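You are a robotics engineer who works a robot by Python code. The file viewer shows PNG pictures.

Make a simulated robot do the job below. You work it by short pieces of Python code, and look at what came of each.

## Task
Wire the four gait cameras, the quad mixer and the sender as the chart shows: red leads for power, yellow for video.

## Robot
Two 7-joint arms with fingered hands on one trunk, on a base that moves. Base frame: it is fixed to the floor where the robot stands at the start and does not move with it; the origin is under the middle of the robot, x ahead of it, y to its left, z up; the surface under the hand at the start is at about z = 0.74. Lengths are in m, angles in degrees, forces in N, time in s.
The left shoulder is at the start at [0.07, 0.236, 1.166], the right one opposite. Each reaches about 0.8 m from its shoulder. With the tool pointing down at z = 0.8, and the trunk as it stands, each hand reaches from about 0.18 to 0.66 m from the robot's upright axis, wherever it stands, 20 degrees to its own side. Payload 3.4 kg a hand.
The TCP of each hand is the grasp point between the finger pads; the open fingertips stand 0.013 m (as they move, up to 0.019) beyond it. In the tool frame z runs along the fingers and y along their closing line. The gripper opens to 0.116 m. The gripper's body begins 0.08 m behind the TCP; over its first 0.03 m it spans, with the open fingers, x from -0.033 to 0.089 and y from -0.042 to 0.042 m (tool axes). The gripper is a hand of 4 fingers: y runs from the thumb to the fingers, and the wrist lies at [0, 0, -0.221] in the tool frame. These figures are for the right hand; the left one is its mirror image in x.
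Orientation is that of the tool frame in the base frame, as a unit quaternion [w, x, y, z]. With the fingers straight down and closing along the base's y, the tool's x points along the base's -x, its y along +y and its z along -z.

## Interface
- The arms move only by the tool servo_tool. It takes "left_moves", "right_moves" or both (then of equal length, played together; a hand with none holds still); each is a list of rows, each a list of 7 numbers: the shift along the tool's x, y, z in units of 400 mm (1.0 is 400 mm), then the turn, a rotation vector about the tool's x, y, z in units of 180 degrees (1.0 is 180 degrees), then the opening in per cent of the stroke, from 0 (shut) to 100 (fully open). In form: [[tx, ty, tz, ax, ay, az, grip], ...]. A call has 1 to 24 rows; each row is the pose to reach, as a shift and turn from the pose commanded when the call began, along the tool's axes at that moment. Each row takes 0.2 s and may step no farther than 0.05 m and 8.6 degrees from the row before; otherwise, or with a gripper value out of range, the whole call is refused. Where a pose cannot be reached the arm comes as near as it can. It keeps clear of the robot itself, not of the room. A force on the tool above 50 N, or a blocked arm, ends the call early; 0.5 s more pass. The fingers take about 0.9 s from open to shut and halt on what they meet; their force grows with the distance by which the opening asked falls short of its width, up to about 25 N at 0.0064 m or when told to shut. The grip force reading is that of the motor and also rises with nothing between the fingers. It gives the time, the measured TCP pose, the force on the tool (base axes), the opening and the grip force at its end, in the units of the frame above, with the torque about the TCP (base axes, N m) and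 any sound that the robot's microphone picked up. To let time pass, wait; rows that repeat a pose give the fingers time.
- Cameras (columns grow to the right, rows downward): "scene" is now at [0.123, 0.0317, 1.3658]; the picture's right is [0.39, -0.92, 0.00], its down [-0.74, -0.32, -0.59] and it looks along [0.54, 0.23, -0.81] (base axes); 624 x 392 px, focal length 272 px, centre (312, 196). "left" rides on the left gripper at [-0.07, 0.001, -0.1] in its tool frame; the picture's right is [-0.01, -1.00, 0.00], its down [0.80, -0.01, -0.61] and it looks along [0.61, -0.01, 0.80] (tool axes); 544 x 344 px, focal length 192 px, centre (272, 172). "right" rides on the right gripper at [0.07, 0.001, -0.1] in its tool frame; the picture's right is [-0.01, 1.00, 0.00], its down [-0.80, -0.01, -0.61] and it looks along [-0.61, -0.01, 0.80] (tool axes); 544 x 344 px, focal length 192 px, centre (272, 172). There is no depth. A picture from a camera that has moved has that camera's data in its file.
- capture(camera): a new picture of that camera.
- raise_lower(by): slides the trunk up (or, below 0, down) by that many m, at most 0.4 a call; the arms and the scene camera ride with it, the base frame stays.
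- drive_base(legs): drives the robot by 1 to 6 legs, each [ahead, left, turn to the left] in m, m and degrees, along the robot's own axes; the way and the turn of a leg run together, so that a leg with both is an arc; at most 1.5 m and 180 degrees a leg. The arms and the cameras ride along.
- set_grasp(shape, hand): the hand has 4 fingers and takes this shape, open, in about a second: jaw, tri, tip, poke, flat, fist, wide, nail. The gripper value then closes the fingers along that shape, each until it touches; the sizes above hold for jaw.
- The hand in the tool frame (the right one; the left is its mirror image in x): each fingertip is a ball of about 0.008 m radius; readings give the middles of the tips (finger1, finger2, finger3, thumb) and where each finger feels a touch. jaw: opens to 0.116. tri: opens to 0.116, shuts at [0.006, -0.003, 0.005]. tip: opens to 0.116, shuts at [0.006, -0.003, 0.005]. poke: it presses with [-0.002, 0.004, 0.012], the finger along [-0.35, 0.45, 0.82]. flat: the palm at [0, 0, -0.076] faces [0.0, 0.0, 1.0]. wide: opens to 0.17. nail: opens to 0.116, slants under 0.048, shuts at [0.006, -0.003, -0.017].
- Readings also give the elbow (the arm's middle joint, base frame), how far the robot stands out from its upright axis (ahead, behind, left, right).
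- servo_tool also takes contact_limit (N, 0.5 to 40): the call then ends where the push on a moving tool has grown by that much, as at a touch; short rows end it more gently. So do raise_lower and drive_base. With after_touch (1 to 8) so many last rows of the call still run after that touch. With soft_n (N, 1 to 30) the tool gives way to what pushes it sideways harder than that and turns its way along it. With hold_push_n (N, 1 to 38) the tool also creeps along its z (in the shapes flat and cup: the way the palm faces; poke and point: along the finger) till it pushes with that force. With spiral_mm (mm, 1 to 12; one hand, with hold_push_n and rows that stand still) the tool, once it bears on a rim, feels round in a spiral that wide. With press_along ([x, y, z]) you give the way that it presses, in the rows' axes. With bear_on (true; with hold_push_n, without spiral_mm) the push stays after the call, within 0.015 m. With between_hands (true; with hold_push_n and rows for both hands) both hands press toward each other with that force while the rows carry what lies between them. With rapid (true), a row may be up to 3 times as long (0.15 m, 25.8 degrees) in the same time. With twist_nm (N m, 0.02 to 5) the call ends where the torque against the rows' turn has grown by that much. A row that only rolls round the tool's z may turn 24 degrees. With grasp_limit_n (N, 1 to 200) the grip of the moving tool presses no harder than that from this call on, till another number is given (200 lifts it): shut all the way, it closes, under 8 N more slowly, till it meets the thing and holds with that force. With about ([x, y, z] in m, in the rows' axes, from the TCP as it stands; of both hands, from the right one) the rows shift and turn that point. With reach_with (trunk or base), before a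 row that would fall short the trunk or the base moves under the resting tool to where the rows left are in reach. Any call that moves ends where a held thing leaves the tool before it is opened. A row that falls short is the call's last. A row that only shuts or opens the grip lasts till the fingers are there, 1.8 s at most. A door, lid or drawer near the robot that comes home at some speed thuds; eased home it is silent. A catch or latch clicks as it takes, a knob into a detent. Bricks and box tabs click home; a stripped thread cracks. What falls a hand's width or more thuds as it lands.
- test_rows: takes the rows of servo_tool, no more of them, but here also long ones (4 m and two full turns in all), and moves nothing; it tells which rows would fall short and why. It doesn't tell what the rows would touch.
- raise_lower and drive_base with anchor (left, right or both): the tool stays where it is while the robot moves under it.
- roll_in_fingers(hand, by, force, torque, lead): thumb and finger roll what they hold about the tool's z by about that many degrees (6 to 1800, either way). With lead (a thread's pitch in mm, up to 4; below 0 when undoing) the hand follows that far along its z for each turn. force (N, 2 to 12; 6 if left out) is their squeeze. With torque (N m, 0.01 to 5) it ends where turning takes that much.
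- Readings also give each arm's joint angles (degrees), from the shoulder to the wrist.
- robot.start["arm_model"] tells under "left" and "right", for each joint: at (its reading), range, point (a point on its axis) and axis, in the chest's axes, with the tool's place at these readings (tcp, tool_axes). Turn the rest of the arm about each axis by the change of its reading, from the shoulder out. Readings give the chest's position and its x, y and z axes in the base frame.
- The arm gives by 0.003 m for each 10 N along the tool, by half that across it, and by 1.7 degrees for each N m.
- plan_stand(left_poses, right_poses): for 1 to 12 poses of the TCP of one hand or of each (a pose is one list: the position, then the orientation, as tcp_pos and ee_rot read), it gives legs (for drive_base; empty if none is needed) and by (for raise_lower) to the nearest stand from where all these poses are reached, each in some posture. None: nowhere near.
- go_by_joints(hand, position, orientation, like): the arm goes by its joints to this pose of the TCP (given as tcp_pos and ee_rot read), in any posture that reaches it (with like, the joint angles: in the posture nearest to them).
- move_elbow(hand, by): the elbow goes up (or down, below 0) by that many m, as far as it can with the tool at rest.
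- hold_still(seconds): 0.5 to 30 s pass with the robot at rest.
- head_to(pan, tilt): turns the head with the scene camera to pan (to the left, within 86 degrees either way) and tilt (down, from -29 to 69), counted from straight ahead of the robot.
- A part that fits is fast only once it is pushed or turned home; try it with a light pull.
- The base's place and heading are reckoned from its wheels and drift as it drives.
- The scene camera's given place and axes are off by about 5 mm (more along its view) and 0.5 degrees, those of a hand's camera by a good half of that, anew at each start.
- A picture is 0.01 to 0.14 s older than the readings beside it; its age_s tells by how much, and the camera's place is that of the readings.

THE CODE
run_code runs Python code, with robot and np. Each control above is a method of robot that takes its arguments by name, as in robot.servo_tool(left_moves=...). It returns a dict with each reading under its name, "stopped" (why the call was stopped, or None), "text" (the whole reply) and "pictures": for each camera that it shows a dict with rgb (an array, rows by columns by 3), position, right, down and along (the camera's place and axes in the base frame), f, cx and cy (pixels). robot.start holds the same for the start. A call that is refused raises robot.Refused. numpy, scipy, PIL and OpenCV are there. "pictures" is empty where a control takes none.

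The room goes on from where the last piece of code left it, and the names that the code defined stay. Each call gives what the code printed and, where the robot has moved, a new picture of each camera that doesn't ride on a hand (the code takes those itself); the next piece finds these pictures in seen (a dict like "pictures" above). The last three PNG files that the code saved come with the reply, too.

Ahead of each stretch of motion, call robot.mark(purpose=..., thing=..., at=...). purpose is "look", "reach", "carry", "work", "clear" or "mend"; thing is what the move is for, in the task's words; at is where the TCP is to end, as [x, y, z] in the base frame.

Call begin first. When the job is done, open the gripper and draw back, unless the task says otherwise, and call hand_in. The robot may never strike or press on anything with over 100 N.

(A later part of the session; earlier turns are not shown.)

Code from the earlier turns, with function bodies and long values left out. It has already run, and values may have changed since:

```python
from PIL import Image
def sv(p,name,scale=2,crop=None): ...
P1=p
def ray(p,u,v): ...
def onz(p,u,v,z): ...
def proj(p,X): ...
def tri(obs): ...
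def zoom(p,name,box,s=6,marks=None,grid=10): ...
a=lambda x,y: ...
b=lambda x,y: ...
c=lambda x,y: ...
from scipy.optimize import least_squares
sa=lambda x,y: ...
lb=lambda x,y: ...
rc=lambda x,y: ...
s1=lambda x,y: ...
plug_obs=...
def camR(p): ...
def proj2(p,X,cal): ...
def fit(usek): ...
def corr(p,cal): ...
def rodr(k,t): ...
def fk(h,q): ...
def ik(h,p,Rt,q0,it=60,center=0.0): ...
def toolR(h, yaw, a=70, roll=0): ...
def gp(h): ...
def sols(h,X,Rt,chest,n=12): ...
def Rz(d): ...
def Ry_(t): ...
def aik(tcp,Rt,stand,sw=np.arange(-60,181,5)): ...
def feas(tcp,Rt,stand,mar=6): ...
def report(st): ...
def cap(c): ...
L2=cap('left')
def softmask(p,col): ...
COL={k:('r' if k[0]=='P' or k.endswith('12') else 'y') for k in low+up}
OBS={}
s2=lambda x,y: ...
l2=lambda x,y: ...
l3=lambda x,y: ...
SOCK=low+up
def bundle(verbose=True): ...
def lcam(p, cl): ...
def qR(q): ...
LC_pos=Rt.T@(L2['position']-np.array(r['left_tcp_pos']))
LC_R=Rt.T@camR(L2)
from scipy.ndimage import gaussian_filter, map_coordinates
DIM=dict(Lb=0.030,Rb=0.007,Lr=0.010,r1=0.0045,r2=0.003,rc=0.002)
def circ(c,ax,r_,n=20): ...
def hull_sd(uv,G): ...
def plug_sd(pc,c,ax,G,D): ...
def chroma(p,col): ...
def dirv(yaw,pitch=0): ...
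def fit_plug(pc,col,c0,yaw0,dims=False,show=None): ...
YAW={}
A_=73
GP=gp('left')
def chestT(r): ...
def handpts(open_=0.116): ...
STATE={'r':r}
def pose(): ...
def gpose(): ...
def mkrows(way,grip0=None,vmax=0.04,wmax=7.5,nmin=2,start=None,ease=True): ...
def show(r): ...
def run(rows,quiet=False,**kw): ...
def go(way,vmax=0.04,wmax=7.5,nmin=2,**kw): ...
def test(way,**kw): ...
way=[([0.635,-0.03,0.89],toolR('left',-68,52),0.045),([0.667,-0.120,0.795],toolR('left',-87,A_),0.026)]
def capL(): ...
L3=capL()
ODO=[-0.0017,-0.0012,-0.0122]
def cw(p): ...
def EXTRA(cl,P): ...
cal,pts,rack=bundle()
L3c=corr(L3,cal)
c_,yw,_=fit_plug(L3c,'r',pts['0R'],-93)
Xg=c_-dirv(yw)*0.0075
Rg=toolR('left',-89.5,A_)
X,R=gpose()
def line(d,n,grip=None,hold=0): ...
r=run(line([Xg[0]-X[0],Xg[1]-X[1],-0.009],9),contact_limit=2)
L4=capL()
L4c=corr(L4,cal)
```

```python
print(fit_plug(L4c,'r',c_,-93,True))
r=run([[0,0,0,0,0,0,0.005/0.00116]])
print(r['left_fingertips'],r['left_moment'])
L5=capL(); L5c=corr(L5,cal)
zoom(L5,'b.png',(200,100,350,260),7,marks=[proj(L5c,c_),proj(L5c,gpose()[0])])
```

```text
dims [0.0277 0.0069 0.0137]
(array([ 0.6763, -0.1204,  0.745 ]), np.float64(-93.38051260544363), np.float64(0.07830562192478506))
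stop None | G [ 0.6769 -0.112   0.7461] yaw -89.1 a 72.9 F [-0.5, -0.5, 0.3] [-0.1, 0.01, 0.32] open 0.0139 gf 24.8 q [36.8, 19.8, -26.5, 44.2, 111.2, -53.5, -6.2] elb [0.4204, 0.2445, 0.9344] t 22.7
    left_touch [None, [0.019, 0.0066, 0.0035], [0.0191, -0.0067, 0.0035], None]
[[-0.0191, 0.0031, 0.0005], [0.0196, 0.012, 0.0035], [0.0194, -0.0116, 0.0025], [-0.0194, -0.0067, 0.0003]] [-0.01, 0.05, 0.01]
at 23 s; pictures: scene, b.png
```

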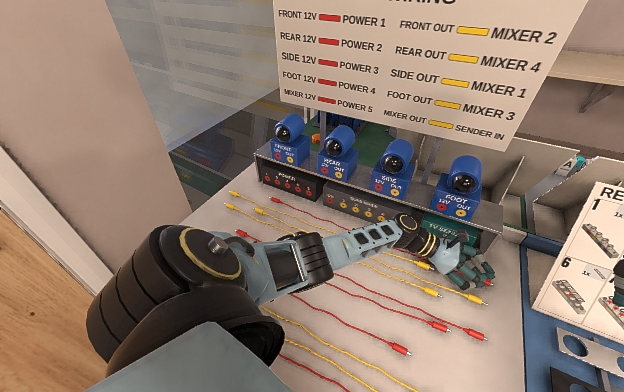

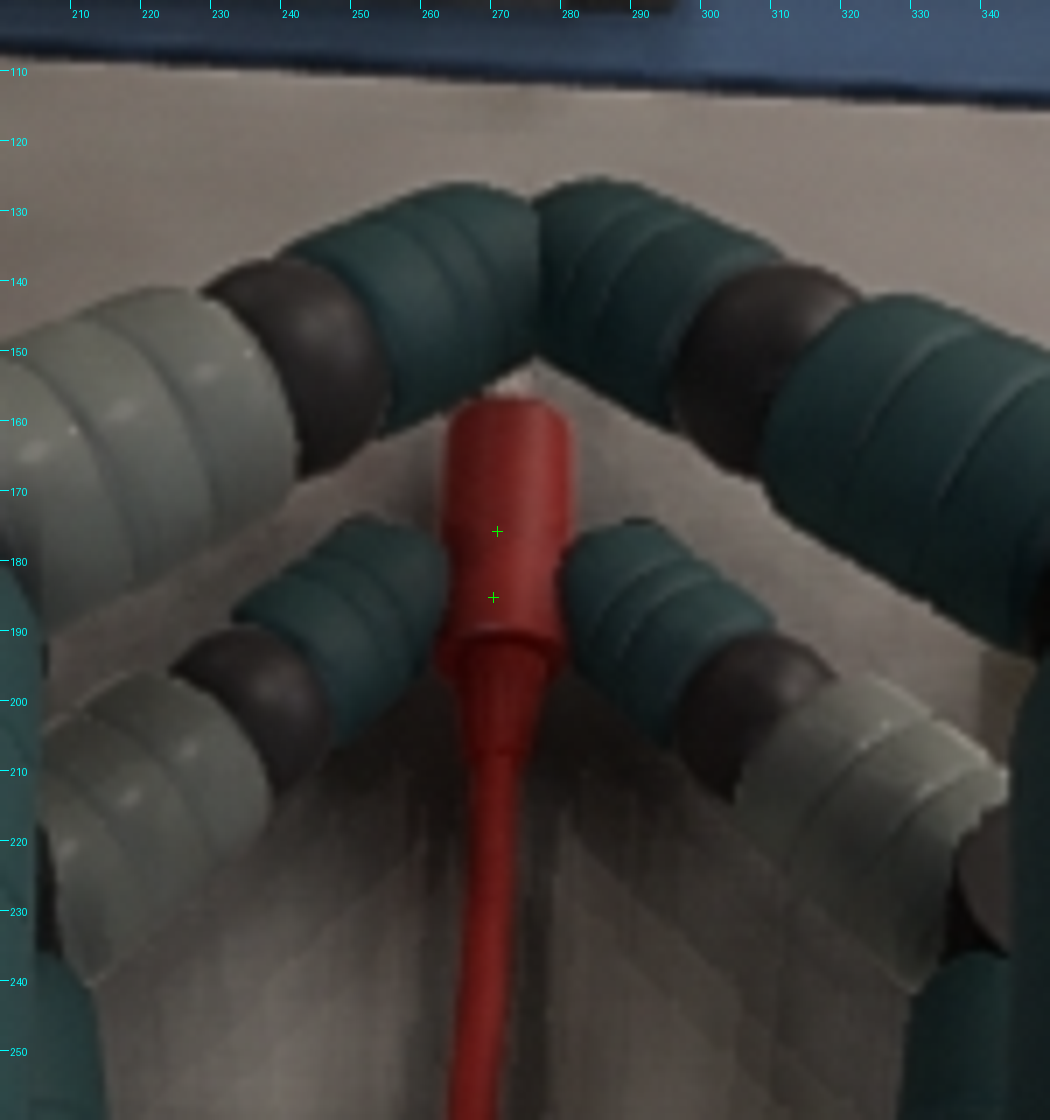

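```python
YR=-3.05; NRM=dirv(YR); GRIP=0.005
X,R=gpose(); tgt=pts['M12']-NRM*0.075+[0,0,0.001]
way=[(X+[-0.004,0.002,0.03],R,GRIP),([0.655,-0.04,0.82],toolR('left',-76,A_),GRIP),([0.66,0.26,0.81],toolR('left',-16,A_),GRIP),(tgt,toolR('left',YR,A_),GRIP)]
rows=mkrows(way); t=robot.test_rows(left_moves=rows); print(len(rows),t['text'])
if 'every row is in reach' in t['text']:
    robot.mark(purpose='carry',thing='red lead to MIXER 12V',at=list(pts['M12']-NRM*0.021+[0,0,0.018]))
    r=run(rows)
    L6=capL(); L6c=corr(L6,cal)
    zoom(L6,'a.png',(0,0,544,344),3,marks=[proj(L6c,pts[k]) for k in SOCK],grid=20)
    zoom(L6,'b.png',(200,80,350,240),7,marks=[proj(L6c,pts[k]) for k in SOCK]+[proj(L6c,gpose()[0])])
```

```text
14 every row is in reach
left fingertips at the last pose, as now bent (base frame): [[0.694, 0.329, 0.809], [0.686, 0.338, 0.771], [0.685, 0.314, 0.771], [0.695, 0.319, 0.808]]
stop None | G [0.6879 0.3262 0.7701] yaw -3.3 a 72.8 F [0.0, -0.1, 0.2]  open 0.0138 gf 24.5 q [-22.9, 3.1, 33.6, 111.4, 21.7, -20.7, 82.9] elb [0.1711, 0.3351, 0.8682] t 29.7
    left_touch [None, [0.0195, 0.0075, 0.0029], [0.019, -0.0075, 0.0029], None]
at 30 s; pictures: scene, a.png, b.png
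```

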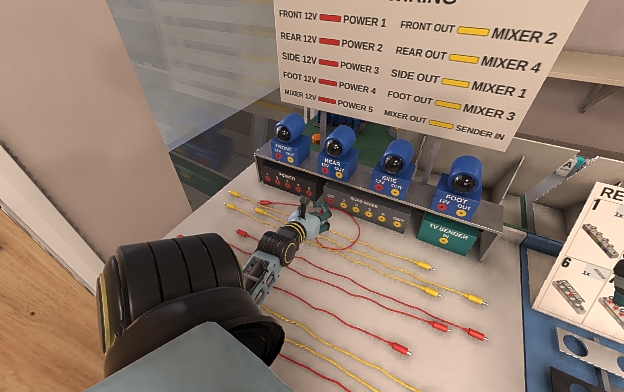

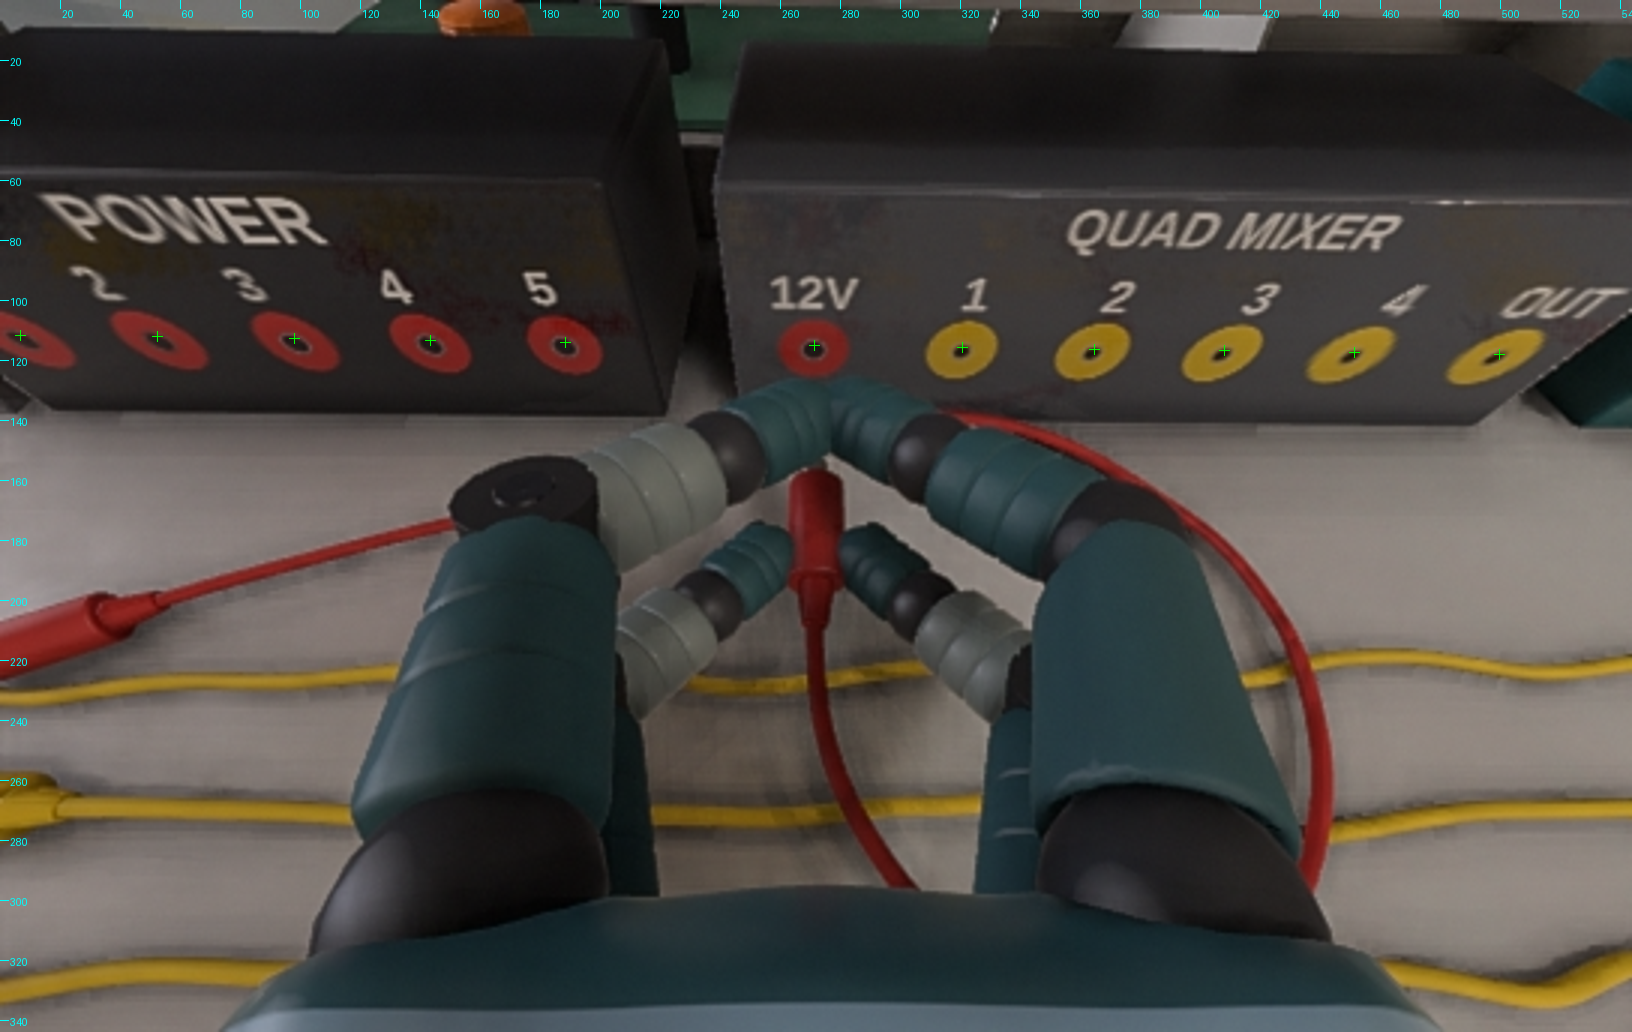

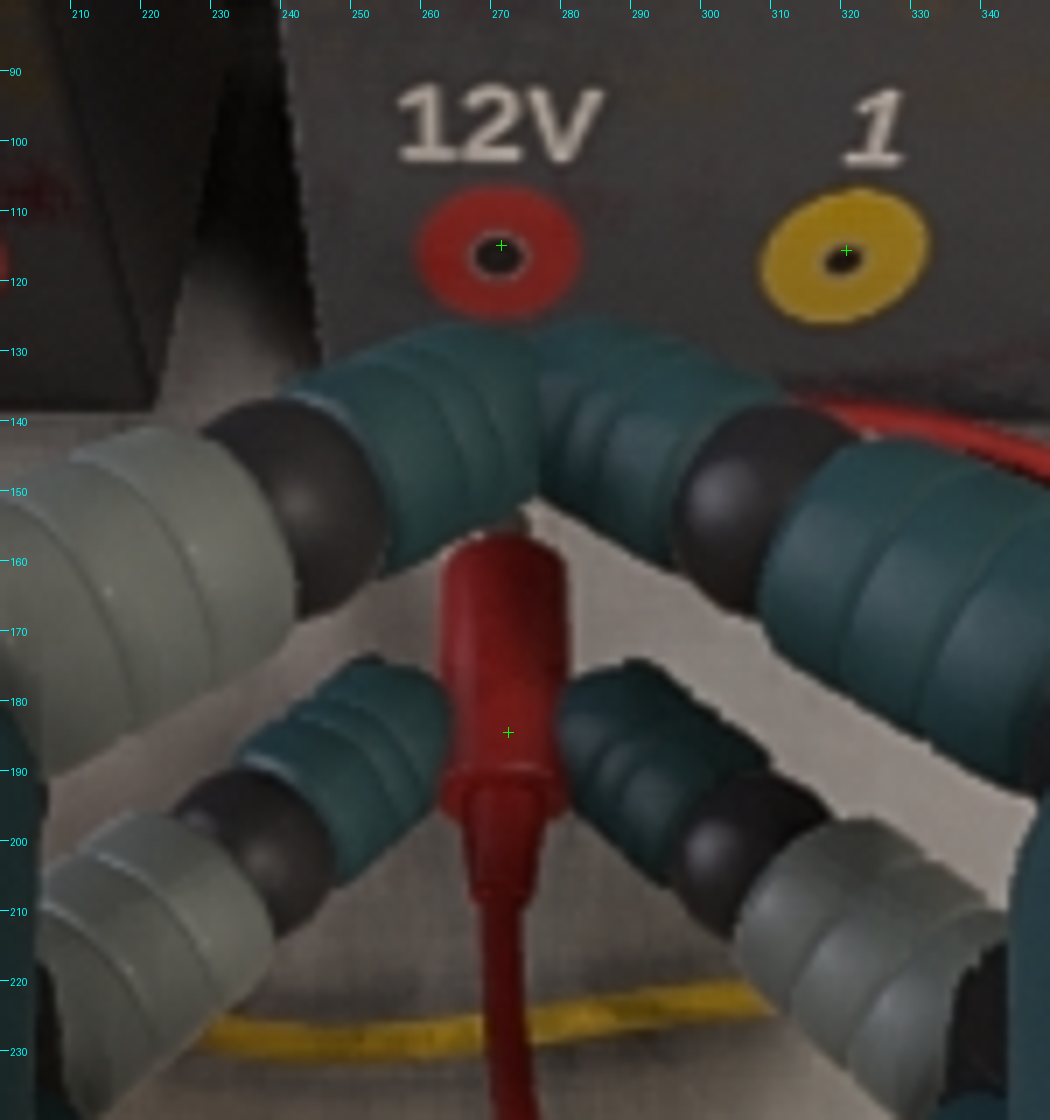

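```python
def samp(img,uv): return map_coordinates(img,[uv[...,1]-0.5,uv[...,0]-0.5],order=1,mode='nearest')
def ring(pc,k,X0=None,R0=None):
    """centre of socket ring k on the rack face"""
    C=chroma(pc,COL[k]); X=np.array(pts[k] if X0 is None else X0,float); ey=dirv(YR+90); ez=np.array([0,0,1.])
    H,W=C.shape
    for it in range(3):
        th=np.linspace(0,2*np.pi,48,endpoint=False); rr=np.linspace(0.0055,0.0155,51)
        Q=X+rr[None,:,None]*(np.cos(th)[:,None,None]*ey+np.sin(th)[:,None,None]*ez)
        uv=proj(pc,Q); ins=((uv[...,0]>1)&(uv[...,0]<W-1)&(uv[...,1]>1)&(uv[...,1]<H-1)).all(1)
        if ins.sum()<30: return None
        pr=samp(C,uv); hi=np.median(pr[ins,3:12].max(1)); lo=np.median(pr[ins,-5:]); 
        if hi-lo<20: return None
        E=[]
        for i in np.where(ins)[0]:
            f=(pr[i]-lo)/(hi-lo); j=np.where((f[:-1]>=0.5)&(f[1:]<0.5))[0]
            if len(j)==0 or f[-3:].mean()>0.3: continue
            j=j[-1]; r_=rr[j]+(f[j]-0.5)/(f[j]-f[j+1])*(rr[1]-rr[0]); E.append([r_*np.cos(th[i]),r_*np.sin(th[i])])
        if len(E)<18: return None
        E=np.array(E)
        s=least_squares(lambda x:(np.linalg.norm(E-x[:2],axis=1)-(R0 or x[2]))*1000,[0,0,0.0103],loss='cauchy',f_scale=0.15,x_scale=0.001)
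        X=X+s.x[0]*ey+s.x[1]*ez
    return X,s.x[2],int((np.abs(s.fun)<0.3).sum())
def addsock(p,minin=30,verbose=True):
    pc=corr(p,cal)
    for k in SOCK:
        if (pts[k]-pc['position'])@pc['along']<0.03: continue
        o=ring(pc,k)
        if o is None: continue
        if verbose: print(k,(o[0]-pts[k])*1000,round(o[1]*1000,2),o[2])
        if o[2]>=minin and not any(q[0] is p for q in OBS[k]): OBS[k].append((p,*proj(pc,o[0])))
addsock(L6)
c4,_,_=fit_plug(L4c,'r',c_,-93); OBS['0R'].append((L4,*proj(L4c,c4)))
ZT0=(0.7384,0.0005); PR=0.0066
cal,pts,rack=bundle()
for k in SOCK: print(k,pts[k])
def sidebyside(ps,box,s,name):
    ims=[Image.fromarray(np.asarray(p['rgb']).astype(np.uint8)).crop(box).resize(((box[2]-box[0])*s,(box[3]-box[1])*s),Image.BICUBIC) for p in ps]
    o=np.hstack([np.asarray(i) for i in ims]); o=np.clip((o/255.)**0.7*300,0,255).astype(np.uint8); Image.fromarray(o).save(name)
sidebyside([L4,L5,L6],(252,145,292,220),13,'a.png')
```

```text
P2 [ 0.025   0.4686 -1.6134] 10.69 48
P3 [ 0.0185  0.3468 -1.5452] 10.63 48
P4 [ 0.0268  0.5022 -1.5019] 10.79 48
P5 [ 0.0318  0.5965 -1.4438] 10.71 42
M12 [ 0.0145  0.2728 -1.458 ] 10.57 48
M1 [ 0.0011  0.0199 -1.4083] 10.57 48
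M2 [ 0.0072  0.1346 -1.3887] 10.53 48
M3 [ 0.0032  0.0596 -1.4232] 10.57 48
M4 [ 0.0118  0.2222 -1.3157] 10.49 48
MOUT [ 0.0219  0.4115 -1.2562] 10.55 48
cost 59.40755526478766 414 odo [-0.0017 -0.0016 -0.0119] rack [ 0.7382  0.7584 -0.0529  0.7689  0.8786 -0.0015] 
sd [0.0004 0.0005 0.0012 0.0006 0.0008 0.0008] 
 {'scene': array([ 0.0008,  0.0001, -0.0004,  0.007 ,  0.0044,  0.0031,  0.    ,  0.    ]), 'left': array([-0.0006, -0.0021,  0.0048, -0.0025,  0.0046, -0.0021,  0.    ,  0.    ]), 'right': array([ 0.0005, -0.0023, -0.0001,  0.0006, -0.0042, -0.0039,  0.    ,  0.    ])} 
sd left [0.0002 0.0004 0.0005 0.0019 0.0013 0.0011]
P1 [0.7748 0.5594 0.7689]
P2 [0.7726 0.5191 0.7689]
P3 [0.7705 0.4788 0.7689]
P4 [0.7684 0.4386 0.7689]
P5 [0.7663 0.3985 0.7689]
M12 [0.7623 0.3232 0.7689]
M1 [0.7599 0.2781 0.7689]
M2 [0.7578 0.238  0.7689]
M3 [0.7557 0.198  0.7689]
M4 [0.7535 0.158  0.7689]
MOUT [0.7511 0.1128 0.7689]
SEND [ 0.7445 -0.0128  0.7689]
FRONT12 [0.7704 0.5053 0.8786]
FRONTOUT [0.768  0.4604 0.8786]
REAR12 [0.7619 0.3449 0.8786]
REAROUT [0.7596 0.3006 0.8786]
SIDE12 [0.7534 0.1842 0.8786]
SIDEOUT [0.7511 0.1403 0.8786]
FOOT12 [0.745  0.0249 0.8786]
FOOTOUT [ 0.7426 -0.0196  0.8786]
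at 30 s; pictures: a.png
```

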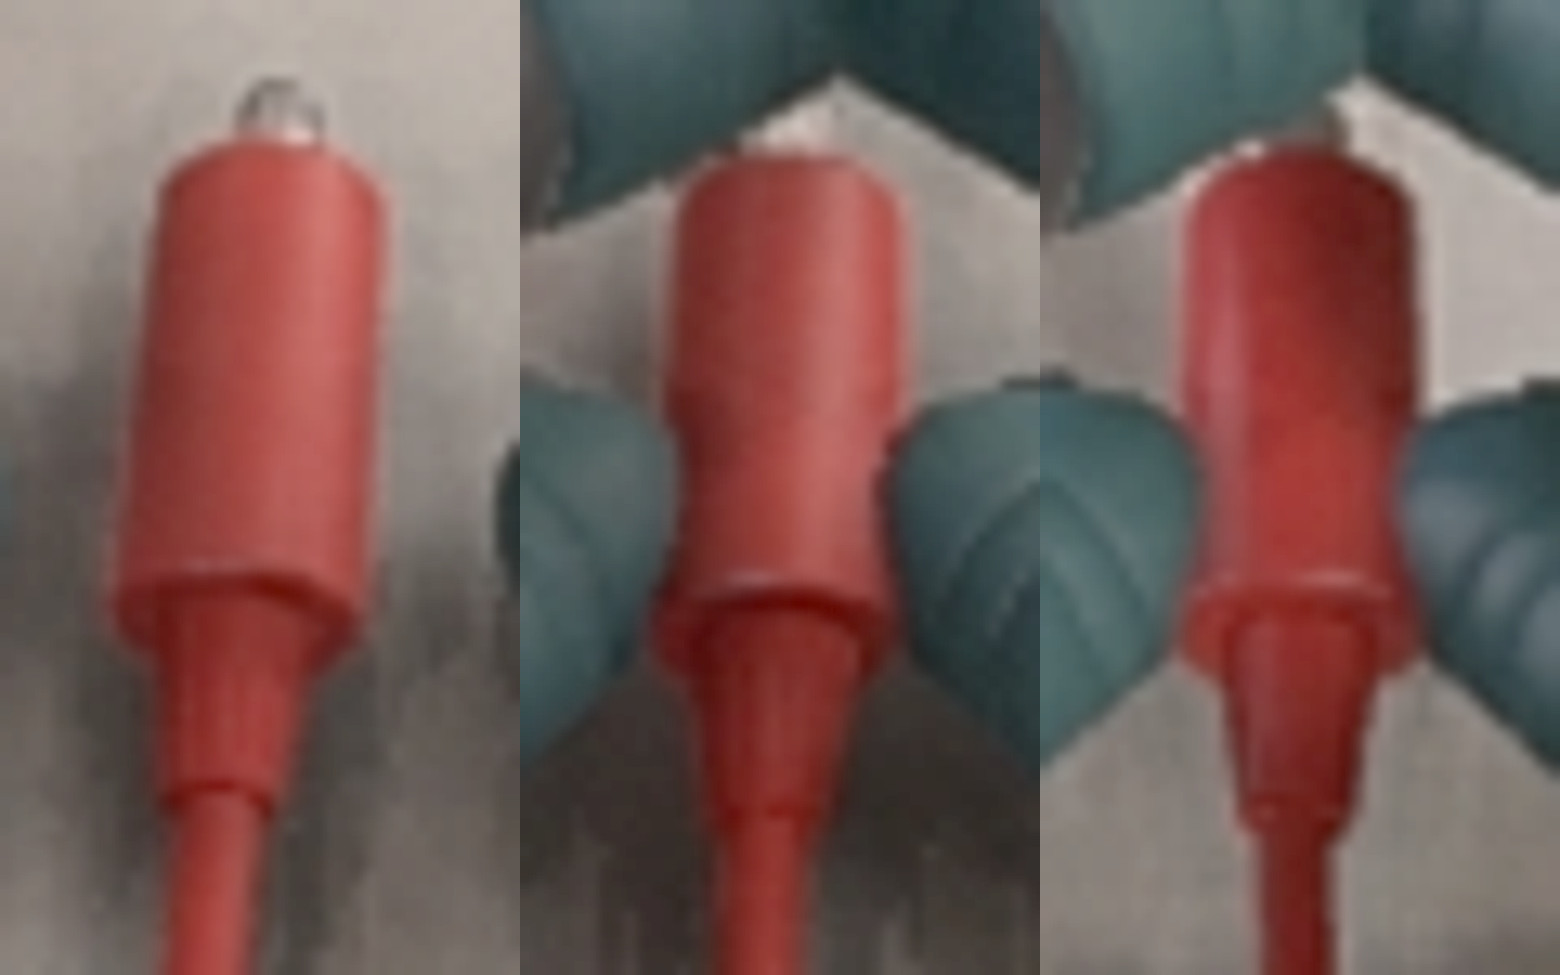

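```python
def toolof(p):
    R=camR(p)@LC_R.T; U,_,Vt=np.linalg.svd(R); R=U@Vt
    return np.array(p['position'])-R@LC_pos,R
RP=toolR('left',0,A_).T   # plug frame (fwd,left,up) -> tool frame
def edge_fit(pc,col,mk,x0,prior,name=None,skip=None):
    """fit silhouette edges; mk(x)->(centre,axis)"""
    C=chroma(pc,col); im=np.asarray(pc['rgb']).astype(float); x=np.array(x0,float)
    fing=gaussian_filter(((im[...,1]-im[...,0])>4).astype(float),0.7)
    def sil(x):
        c,ax=mk(x); v=pc['position']-c; v-=ax*(v@ax); dv=np.linalg.norm(v); v/=dv; s=np.cross(v,ax); Q=[];N=[]
        L,Rb=DIM['Lb'],DIM['Rb']
        for t in np.linspace(-L/2+0.001,L/2-0.002,12):
            for sg in(-1,1): n=sg*s*np.sqrt(1-(Rb/dv)**2)+v*Rb/dv; Q.append(c+ax*t+n*Rb);N.append(n)
        for th in np.radians(np.linspace(-55,55,9)):
            n=np.cos(th)*v+np.sin(th)*s; Q.append(c+ax*(L/2)+n*Rb);N.append(n*0.7+ax*0.7)
        for t in np.linspace(0.45,0.85,4):
            for sg in(-1,1): Q.append(c-ax*(L/2+t*DIM['Lr'])+sg*s*(DIM['r1']+(DIM['r2']-DIM['r1'])*t));N.append(sg*s)
        Q=np.array(Q); uv=proj(pc,Q); n=proj(pc,Q+1e-4*np.array(N))-uv
        return uv,n/np.linalg.norm(n,axis=1)[:,None]
    for it,w in enumerate((5,3,2.6)):
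        uv,n=sil(x); t=np.linspace(-w,w,41); U=uv[:,None]+t[None,:,None]*n[:,None]; pr=samp(C,U); E=[];I=[]
        for i in range(len(uv)):
            hi=pr[i,:16].max(); lo=pr[i,-6:].mean()
            if hi-lo<22: continue
            if i<24 and samp(fing,U[i,22:]).max()>0.3: continue
            f=(pr[i]-lo)/(hi-lo); j=np.where((f[:-1]>=0.5)&(f[1:]<0.5))[0]
            if len(j)==0: continue
            j=j[-1]; E.append(uv[i]+n[i]*(t[j]+(f[j]-0.5)/(f[j]-f[j+1])*(t[1]-t[0])));I.append(i)
        E=np.array(E)
        def res(x):
            u2,_=sil(x); return np.r_[((u2[I]-E)*n[I]).sum(1)/0.25,prior(x)]
        s=least_squares(res,x,loss='soft_l1',x_scale=0.001,diff_step=None); x=s.x
    e=s.fun[:len(I)]*0.25; I=np.array(I)
    return x,dict(n=len(I),rms=round(float(np.sqrt(np.mean(e**2))),2),side=round(float(e[I<24].mean()),2),nfront=int(((I>=24)&(I<33)).sum()),rel=round(float(e[I>=33].mean()),2)),E
def ontable(pc,col,c0,yaw0):
    z=rack[0]+PR
    x,info,E=edge_fit(pc,col,lambda x:(np.array([x[0],x[1],z]),dirv(x[2]*1000)),[c0[0],c0[1],yaw0/1000],lambda x:[])
    return np.array([x[0],x[1],z]),x[2]*1000,info
def inhand(p,col,dz=-0.0011,pitch=1.0):
    Lt=lcam(p,cal); Lt['rgb']=p['rgb']
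    def mk(x):
        ax=RP@dirv(x[2]*1000,pitch); return GP+RP@np.array([0,x[1],dz])+ax*x[0],ax
    x,info,E=edge_fit(Lt,col,mk,[0.008,0,0],lambda x:[])
    c,ax=mk(x); return c,ax,x,info
DIM.update(Lb=0.026,Rb=0.0066,r1=0.0042,r2=0.0027,Lr=0.010)
for p in (L3,L4): print(ontable(corr(p,cal),'r',c4,-93))
for p in (L4,L5,L6): print(inhand(p,'r',pitch=0)[2:])
PIN={'r':0.0095,'y':0.0105}
def aim(p,k,dz=-0.0011,pitch=1.0):
    pc=corr(p,cal); tp,tR=toolof(p); c,ax,x,info=inhand(p,COL[k],dz,pitch)
    tip=tp+tR@(c+ax*(DIM['Lb']/2+PIN[COL[k]])); axw=tR@ax
    # socket: own ring if seen, neighbours give the offset of the map
    ds=[]
    for j in SOCK:
        if abs(pts[j][2]-pts[k][2])<0.01 and abs(pts[j][1]-pts[k][1])<0.17:
            o=ring(pc,j)
            if o is not None and o[2]>=26: ds.append((j,o[0]-pts[j]))
    own=[d for j,d in ds if j==k]; d=own[0] if own else (np.median([d for j,d in ds],0) if ds else np.zeros(3))
    S=pts[k]+d
    print('inhand s,y,yaw',x*1000,info,'| rings',[(j,np.round(d[1:]*1000,1).tolist()) for j,d in ds])
    print('tip->socket (fwd,left,up) mm',Rz(YR).T@(S-tip)*1000,'plug yaw',np.degrees(np.arctan2(axw[1],axw[0])).round(1),'pitch',np.degrees(np.arcsin(axw[2])).round(1))
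    return S,tip,axw,c+ax*(DIM['Lb']/2+PIN[COL[k]])
S,tip,axw,tipT=aim(L6,'M12')
```

```text
(array([ 0.6765, -0.1214,  0.7448]), np.float64(-93.18580358713405), {'n': 41, 'rms': 0.1, 'side': -0.06, 'nfront': 9, 'rel': -0.04})
(array([ 0.6761, -0.1218,  0.7448]), np.float64(-93.55611531513799), {'n': 41, 'rms': 0.18, 'side': -0.07, 'nfront': 9, 'rel': -0.31})
(array([ 0.0091,  0.0005, -0.0043]), {'n': 41, 'rms': 0.19, 'side': -0.1, 'nfront': 9, 'rel': -0.33})
(array([ 0.0084, -0.0003, -0.0014]), {'n': 29, 'rms': 0.31, 'side': -0.27, 'nfront': 9, 'rel': -0.39})
(array([ 0.0083, -0.    , -0.    ]), {'n': 29, 'rms': 0.22, 'side': -0.09, 'nfront': 9, 'rel': -0.33})
inhand s,y,yaw [ 8.1139 -0.0092 -0.0149] {'n': 29, 'rms': 0.2, 'side': -0.08, 'nfront': 9, 'rel': -0.26} | rings [('P3', [0.2, -0.6]), ('P4', [0.3, -0.6]), ('P5', [0.2, -0.5]), ('M12', [0.1, -0.6]), ('M1', [-0.0, -0.6]), ('M2', [-0.1, -0.6]), ('M3', [-0.2, -0.6]), ('M4', [-0.1, -0.5])]
tip->socket (fwd,left,up) mm [43.0061  0.4486  0.5136] plug yaw -3.1 pitch 0.8
at 30 s; pictures: none, as the robot has not moved
```

```python
def tipnow():
    p,R=pose(); return p+R@tipT
def off(S): return Rz(YR).T@(S-tipnow())
# reference the tip to the pose readings
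p_,R_=pose(); tipT=R_.T@(tip-p_); S=S+[0,0,0.0003]
r=run(line(S-NRM*0.004-tipnow(),4))
print('off',off(S)*1000)
o=off(S); lat=Rz(YR)@np.array([0,o[1],o[2]])
p_,R_=pose(); n=12
rows=[list(R_.T@(lat*min(1,(i+1)/1)+NRM*(o[0]+0.013)*(i+1)/n)/0.4)+[0,0,0,STATE['grip']] for i in range(n)]
robot.mark(purpose='work',thing='red lead into MIXER 12V',at=list(pts['M12']-NRM*0.021+[0,0,0.018]))
r=run(rows,contact_limit=8)
print('off',off(S)*1000,r['left_fingertips'],r['left_moment'])
L7=capL(); L7c=corr(L7,cal)
zoom(L7,'a.png',(180,100,370,240),7,marks=[proj(L7c,pts[k]) for k in SOCK])
print(inhand(L7,'r')[2:])
```

```text
stop None | G [0.7264 0.3242 0.7714] yaw -3.2 a 72.7 F [-0.2, 0.1, -0.4]  open 0.0138 gf 24.5 q [-15.6, 6.5, 33.3, 104.7, 21.2, -22.2, 82.5] elb [0.2088, 0.3292, 0.8618] t 33.6
    left_touch [None, [0.0199, 0.0074, 0.0027], [0.0191, -0.0079, 0.0024], None]
off [ 4.4912  0.3278 -0.4369]
stop stopped in row 11 (left hand): the force on the tool changed by as much as was asked; the commanded pose now lies on the row's line, as far along as the tool got | G [0.7352 0.3239 0.7708] yaw -3.2 a 72.2 F [-2.2, 0.5, 0.2]  open 0.0138 gf 25.1 q [-14.1, 8.2, 32.7, 102.7, 19.7, -22.5, 84.5] elb [0.2208, 0.3317, 0.8621] t 36.5
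    left_touch [None, [0.019, 0.0072, 0.0029], [0.019, -0.0075, 0.0032], None]
    stopped in row 11 (left hand) the force on the tool changed by as much as was asked; the commanded pose now lies on the row's line, as far along as the tool got
off [-4.3268  0.1523  0.4181] [[-0.0191, 0.0031, 0.0005], [0.0191, 0.0113, 0.0028], [0.0182, -0.0111, 0.0023], [-0.0194, -0.0067, 0.0003]] [0.0, 0.04, 0.01]
(array([ 0.0089, -0.0003,  0.0002]), {'n': 25, 'rms': 0.52, 'side': -0.55, 'nfront': 6, 'rel': -0.53})
at 37 s; pictures: scene, a.png
```

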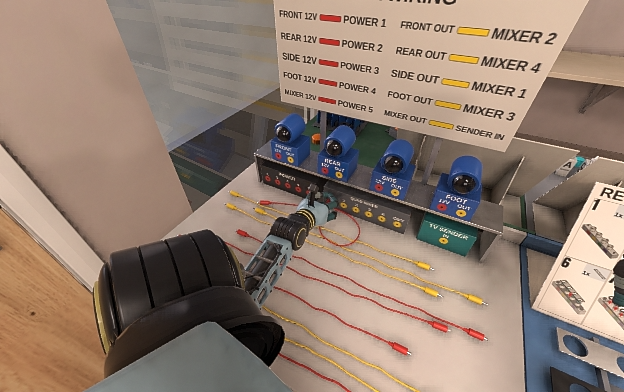

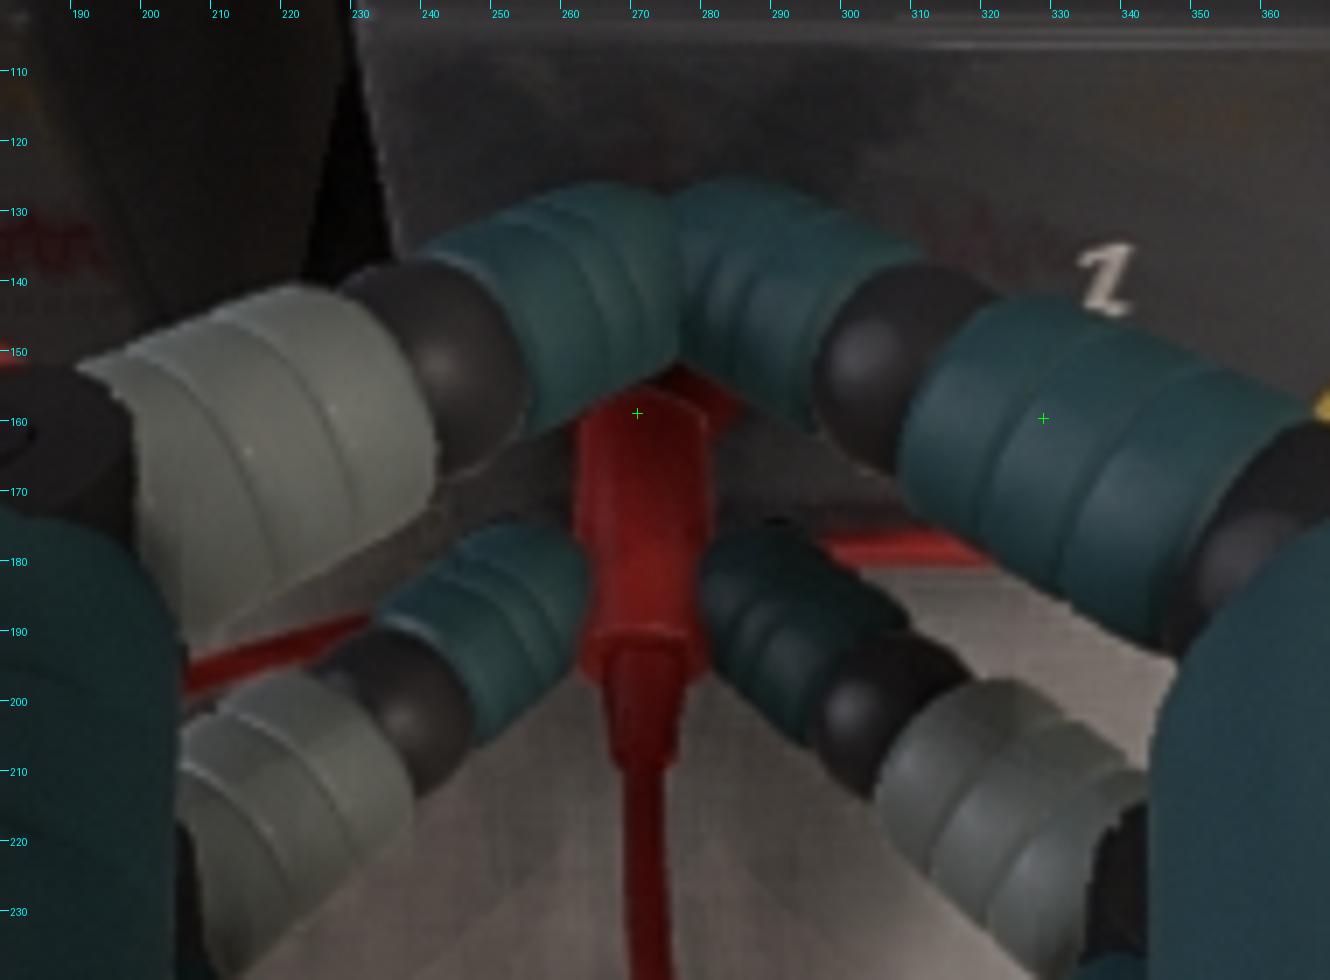

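```python
p_,R_=pose()
r=run([[0,0,0,0,0,0,STATE['grip']]]*5,hold_push_n=15,press_along=list(R_.T@NRM))
print(r['text'][:1200])
print('off',off(S)*1000,r['left_fingertips'],r['left_moment'])
L8=capL(); L8c=corr(L8,cal)
zoom(L8,'a.png',(180,100,370,240),7,marks=[proj(L8c,pts[k]) for k in SOCK])
sidebyside([L6,L7,L8],(252,145,292,220),13,'b.png')
```

```text
stop None | G [0.7394 0.3236 0.7711] yaw -3.2 a 72.2 F [-8.6, 1.4, 0.9] [-8.44, 0.86, -0.11] open 0.0138 gf 24.6 q [-13.0, 8.6, 32.6, 101.7, 19.5, -23.0, 84.4] elb [0.2244, 0.3355, 0.8621] t 40.6
    left_touch [None, [0.0191, 0.0065, 0.0036], [0.0186, -0.0067, 0.0028], None]
time: 40.6
left_tcp_pos: [0.7405, 0.3236, 0.7907]
left_ee_rot: [0.589, 0.022, 0.808, -0.017]
left_contact_force: [-8.6, 1.4, 0.9]
left_mean force: [-8.44, 0.86, -0.11]
left_moment: [0.05, 0.15, 0.02]
left_opening: 0.0138
left_grasp_force: 24.6
left_shape: jaw
left_fingertips: [[-0.0191, 0.0031, 0.0005], [0.0191, 0.0113, 0.0028], [0.0182, -0.0111, 0.0023], [-0.0194, -0.0067, 0.0003]]
left_touch: [-, [0.0191, 0.0065, 0.0036], [0.0186, -0.0067, 0.0028], -]
left_joint angles: [-13.0, 8.6, 32.6, 101.7, 19.5, -23.0, 84.4]
left_elbow: [0.2244, 0.3355, 0.8621]
right_tcp_pos: [0.5059, -0.2115, 1.0119]
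right_ee_rot: [0.0, 0.262, 0.965, -0.001]
right_contact_force: [-0.2, -0.2, 0.2]
right_mean force: [0.14, 0.45, 0.3]
right_moment: [-0.01, 0.0, 0.0]
right_opening: 0.0318
right_grasp_force: 0.1
right_shape: tip
right_fingertips: [[0.0187, 0.0237, 0.0058], [-0.0197, 0.0237, 0.0044], [-0.0186, -0.024, 0.0047], [0.0186, -0.0242, 0.0049]]
right_joint angles: [91.1, 6.6, -68.7, 58.8, -100.6, 108.8, 140.6]
right_elbow: [0.2222, -0.2853, 1.1426]
left joints allow a turn about the tool's z of: [360.0, -90.0]
trunk travel left (down, up): [-0.634, 0.306]
robot x, y, heading: [0.0493, 0.0983, -30.5]
sta
off [-8.5368  0.2284  0.1181] [[-0.0191, 0.0031, 0.0005], [0.0191, 0.0113, 0.0028], [0.0182, -0.0111, 0.0023], [-0.0194, -0.0067, 0.0003]] [0.05, 0.15, 0.02]
at 41 s; pictures: scene, a.png, b.png
```

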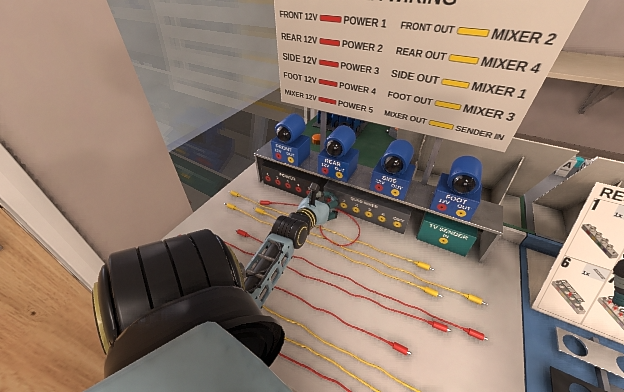

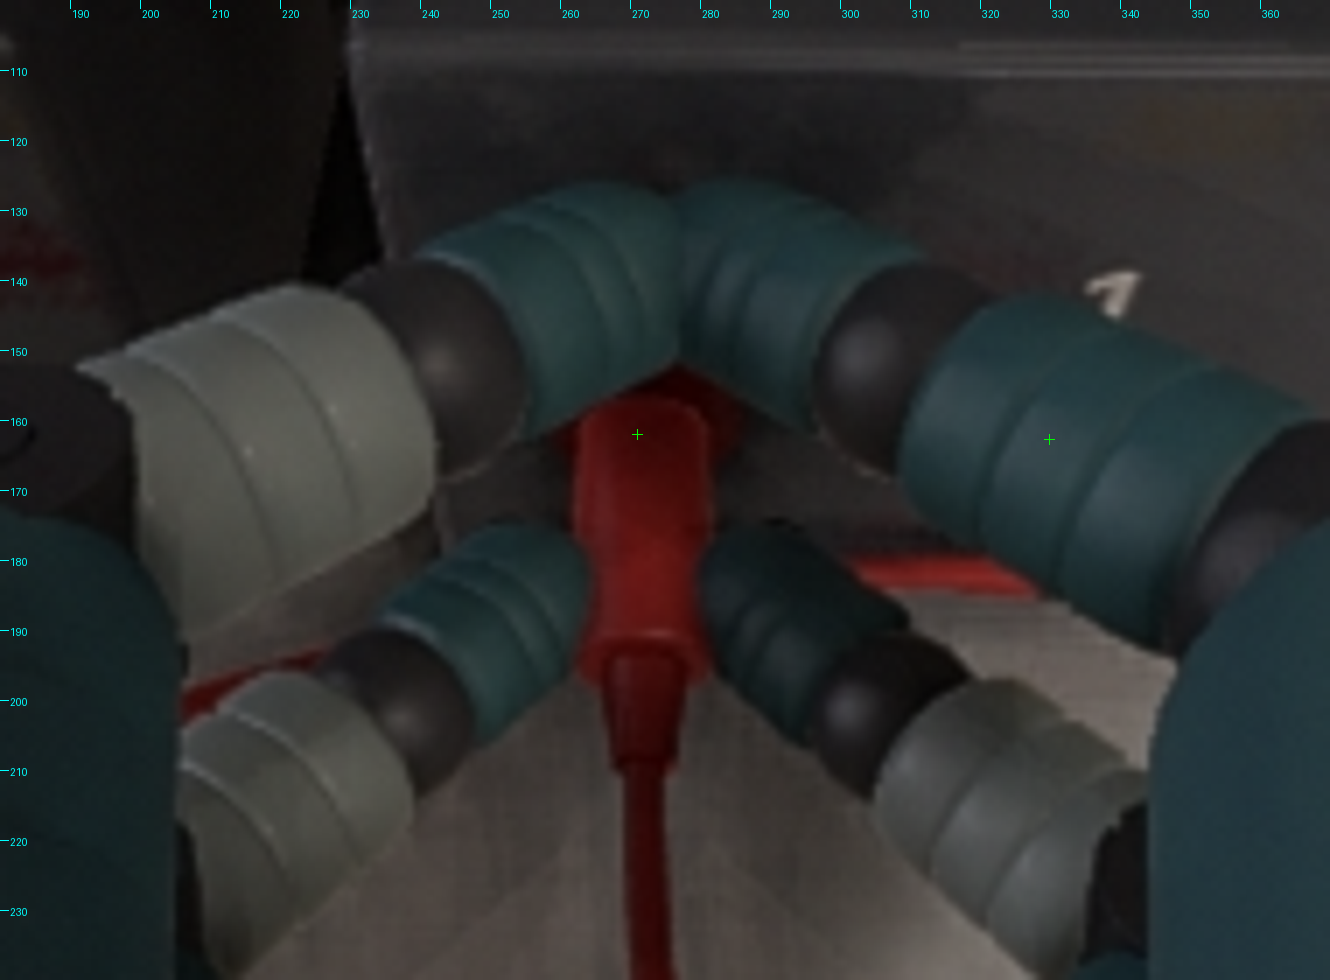

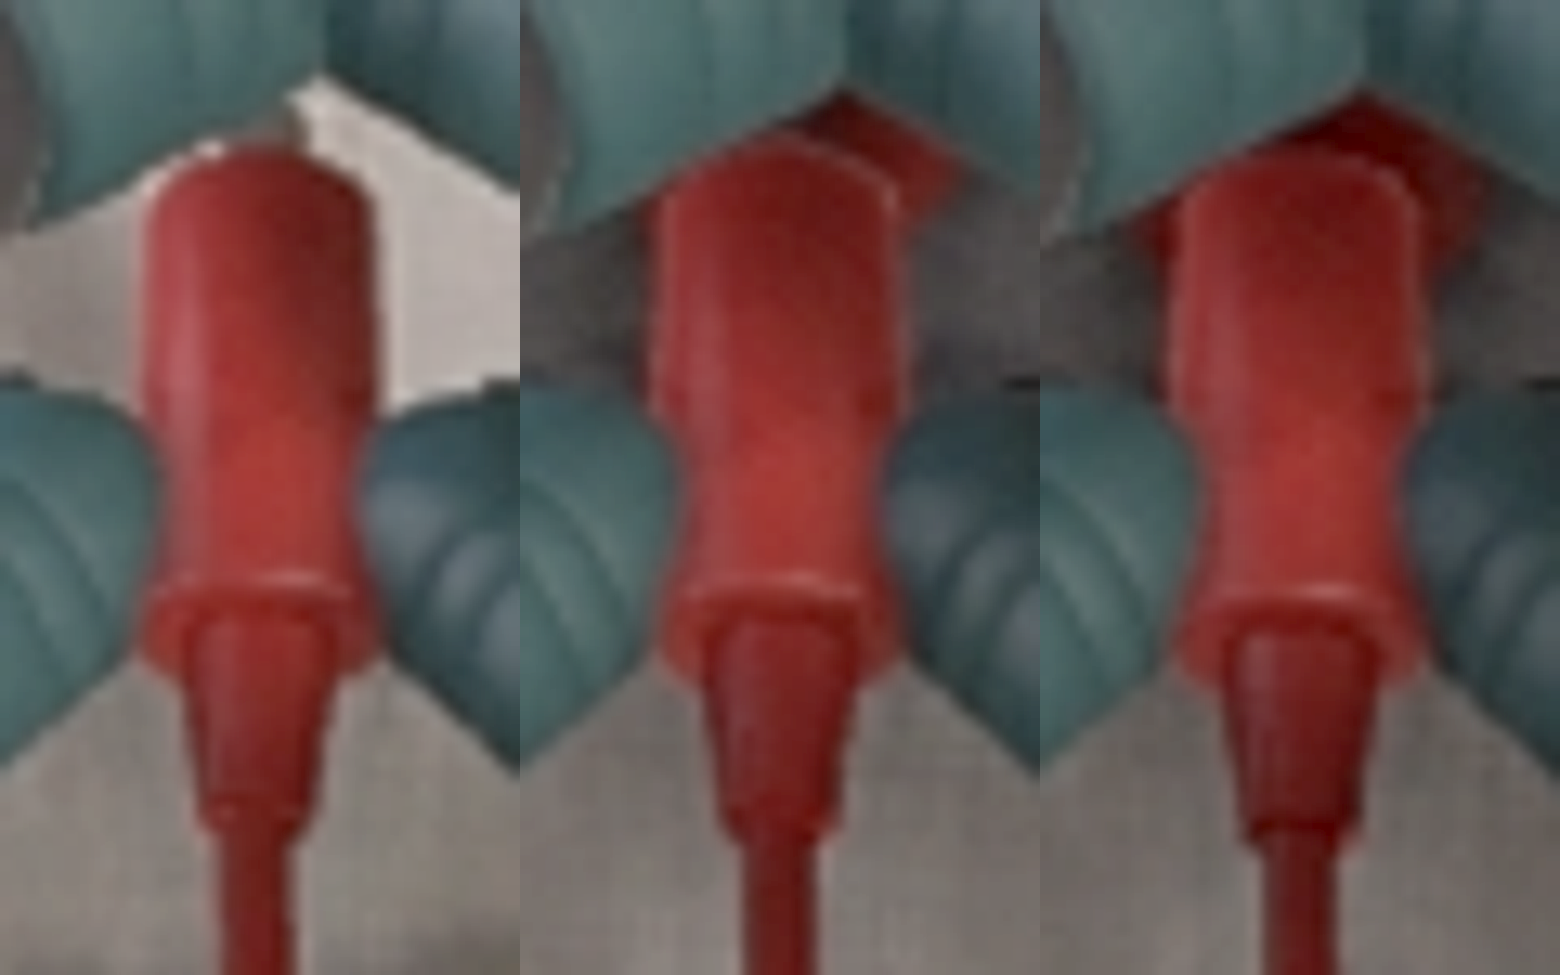

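```python
r=run(line(NRM*0.003,3,hold=2))
print('off',off(S)*1000,r['left_fingertips'],r['left_moment'])
L9=capL(); L9c=corr(L9,cal)
sidebyside([L7,L8,L9],(252,145,292,220),13,'b.png')
```

```text
stop None | G [0.7416 0.3235 0.7719] yaw -3.2 a 72.2 F [-11.2, 0.7, 0.0] [-10.85, 0.5, 0.31] open 0.0139 gf 25.0 q [-12.7, 8.9, 32.6, 101.4, 19.7, -23.0, 84.4] elb [0.2257, 0.3327, 0.8625] t 44.3
    left_touch [None, [0.0189, 0.0064, 0.0041], [0.019, -0.0064, 0.003], None]
off [-10.739    0.2112  -0.6819] [[-0.0191, 0.0031, 0.0005], [0.0191, 0.0113, 0.0028], [0.0182, -0.0111, 0.0023], [-0.0194, -0.0067, 0.0003]] [0.02, 0.17, 0.01]
at 45 s; pictures: scene, b.png
```

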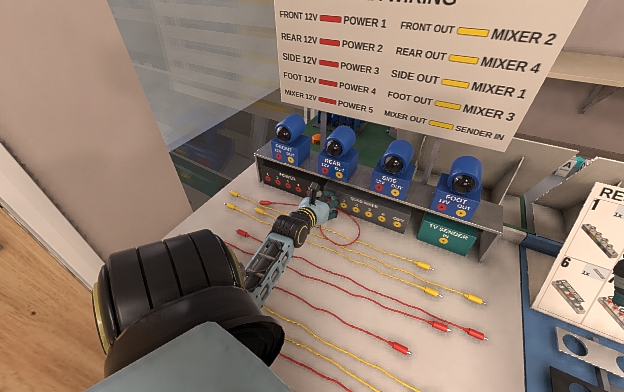

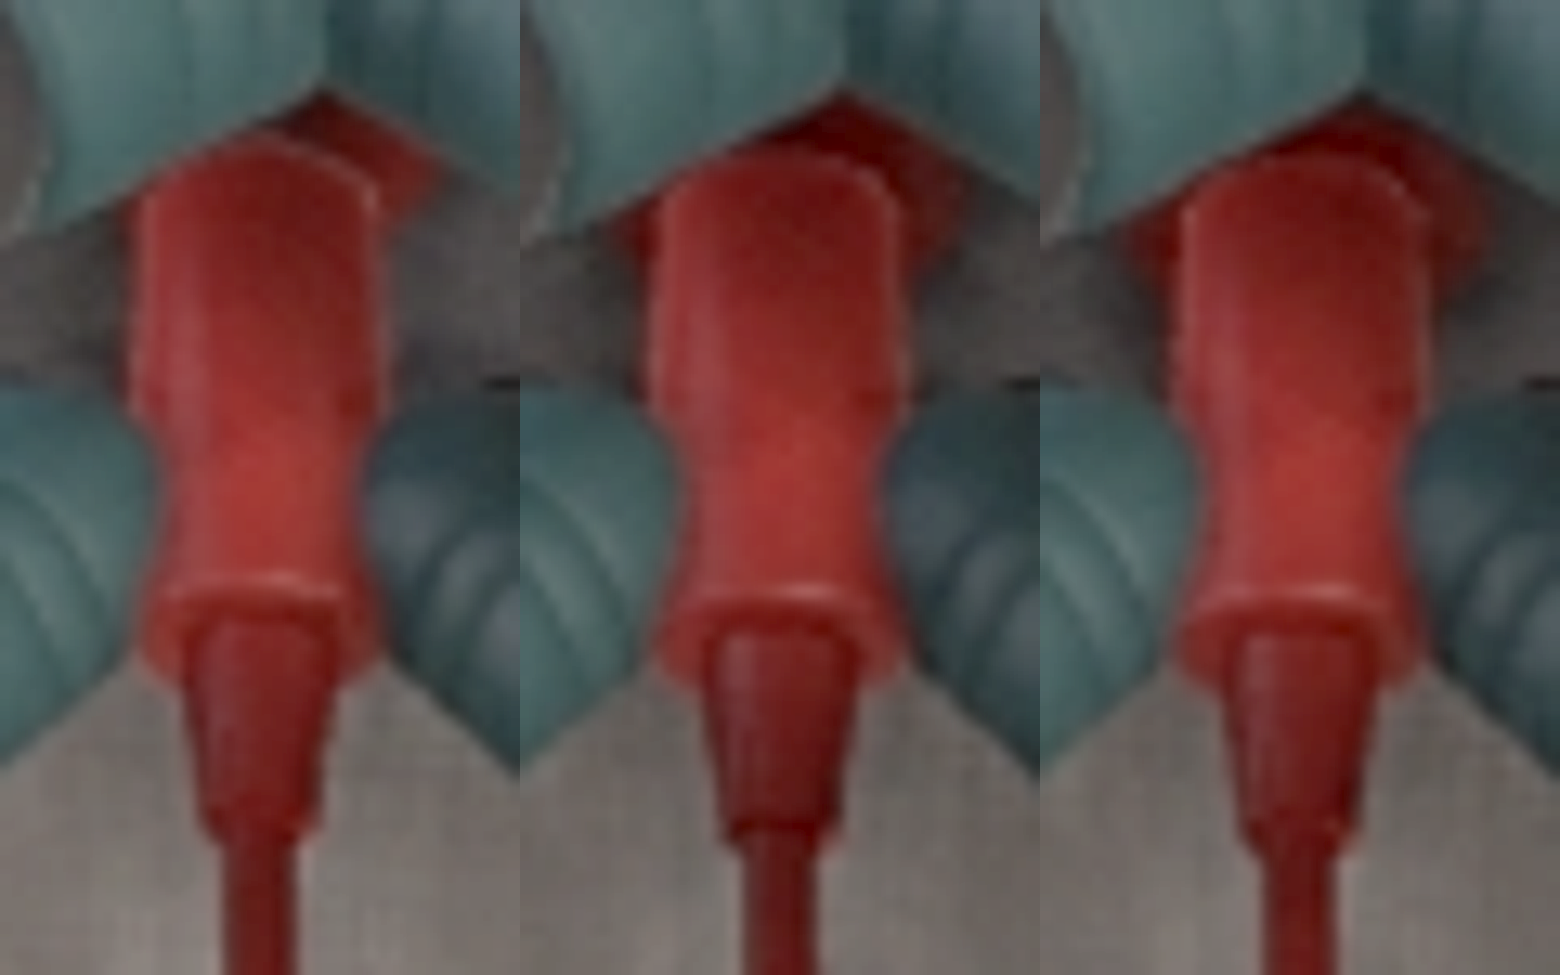

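```python
def rings(p):
    pc=corr(p,cal); out=[]
    for j in SOCK:
        if (pts[j]-pc['position'])@pc['along']<0.03: continue
        o=ring(pc,j)
        if o is not None and o[2]>=20: out.append((j,np.round((o[0]-pts[j])[1:]*1000,1).tolist(),o[2]))
    return out
for p in (L6,L7,L8,L9): print(toolof(p)[0],rings(p))
zoom(L9,'a.png',(0,0,544,344),3,marks=[proj(L9c,pts[k]) for k in SOCK],grid=20)
```

```text
[0.6896 0.3268 0.7881] [('P2', [0.3, -0.7], 48), ('P3', [0.2, -0.6], 48), ('P4', [0.3, -0.6], 48), ('P5', [0.2, -0.5], 42), ('M12', [0.1, -0.6], 48), ('M1', [-0.0, -0.6], 48), ('M2', [-0.1, -0.6], 48), ('M3', [-0.2, -0.6], 48), ('M4', [-0.1, -0.5], 48), ('MOUT', [-0.1, -0.5], 48)]
[0.7386 0.324  0.7905] [('P2', [-2.6, 3.0], 29), ('P3', [-2.5, 2.7], 45), ('P4', [-1.9, 2.8], 48), ('M2', [0.1, 2.7], 31), ('M3', [0.5, 2.7], 46), ('M4', [0.9, 2.8], 48)]
[0.742  0.3238 0.7901] [('P3', [-1.6, 2.0], 47), ('P4', [-1.3, 2.0], 48), ('M2', [-0.2, 2.0], 27), ('M3', [-0.0, 2.0], 48), ('M4', [0.3, 2.1], 48)]
[0.7432 0.325  0.7895] [('P3', [0.1, 0.7], 48), ('P4', [0.2, 0.6], 48), ('M2', [0.4, -0.6], 23), ('M3', [-0.2, -0.3], 48), ('M4', [-0.4, -0.4], 48)]
at 45 s; pictures: a.png
```

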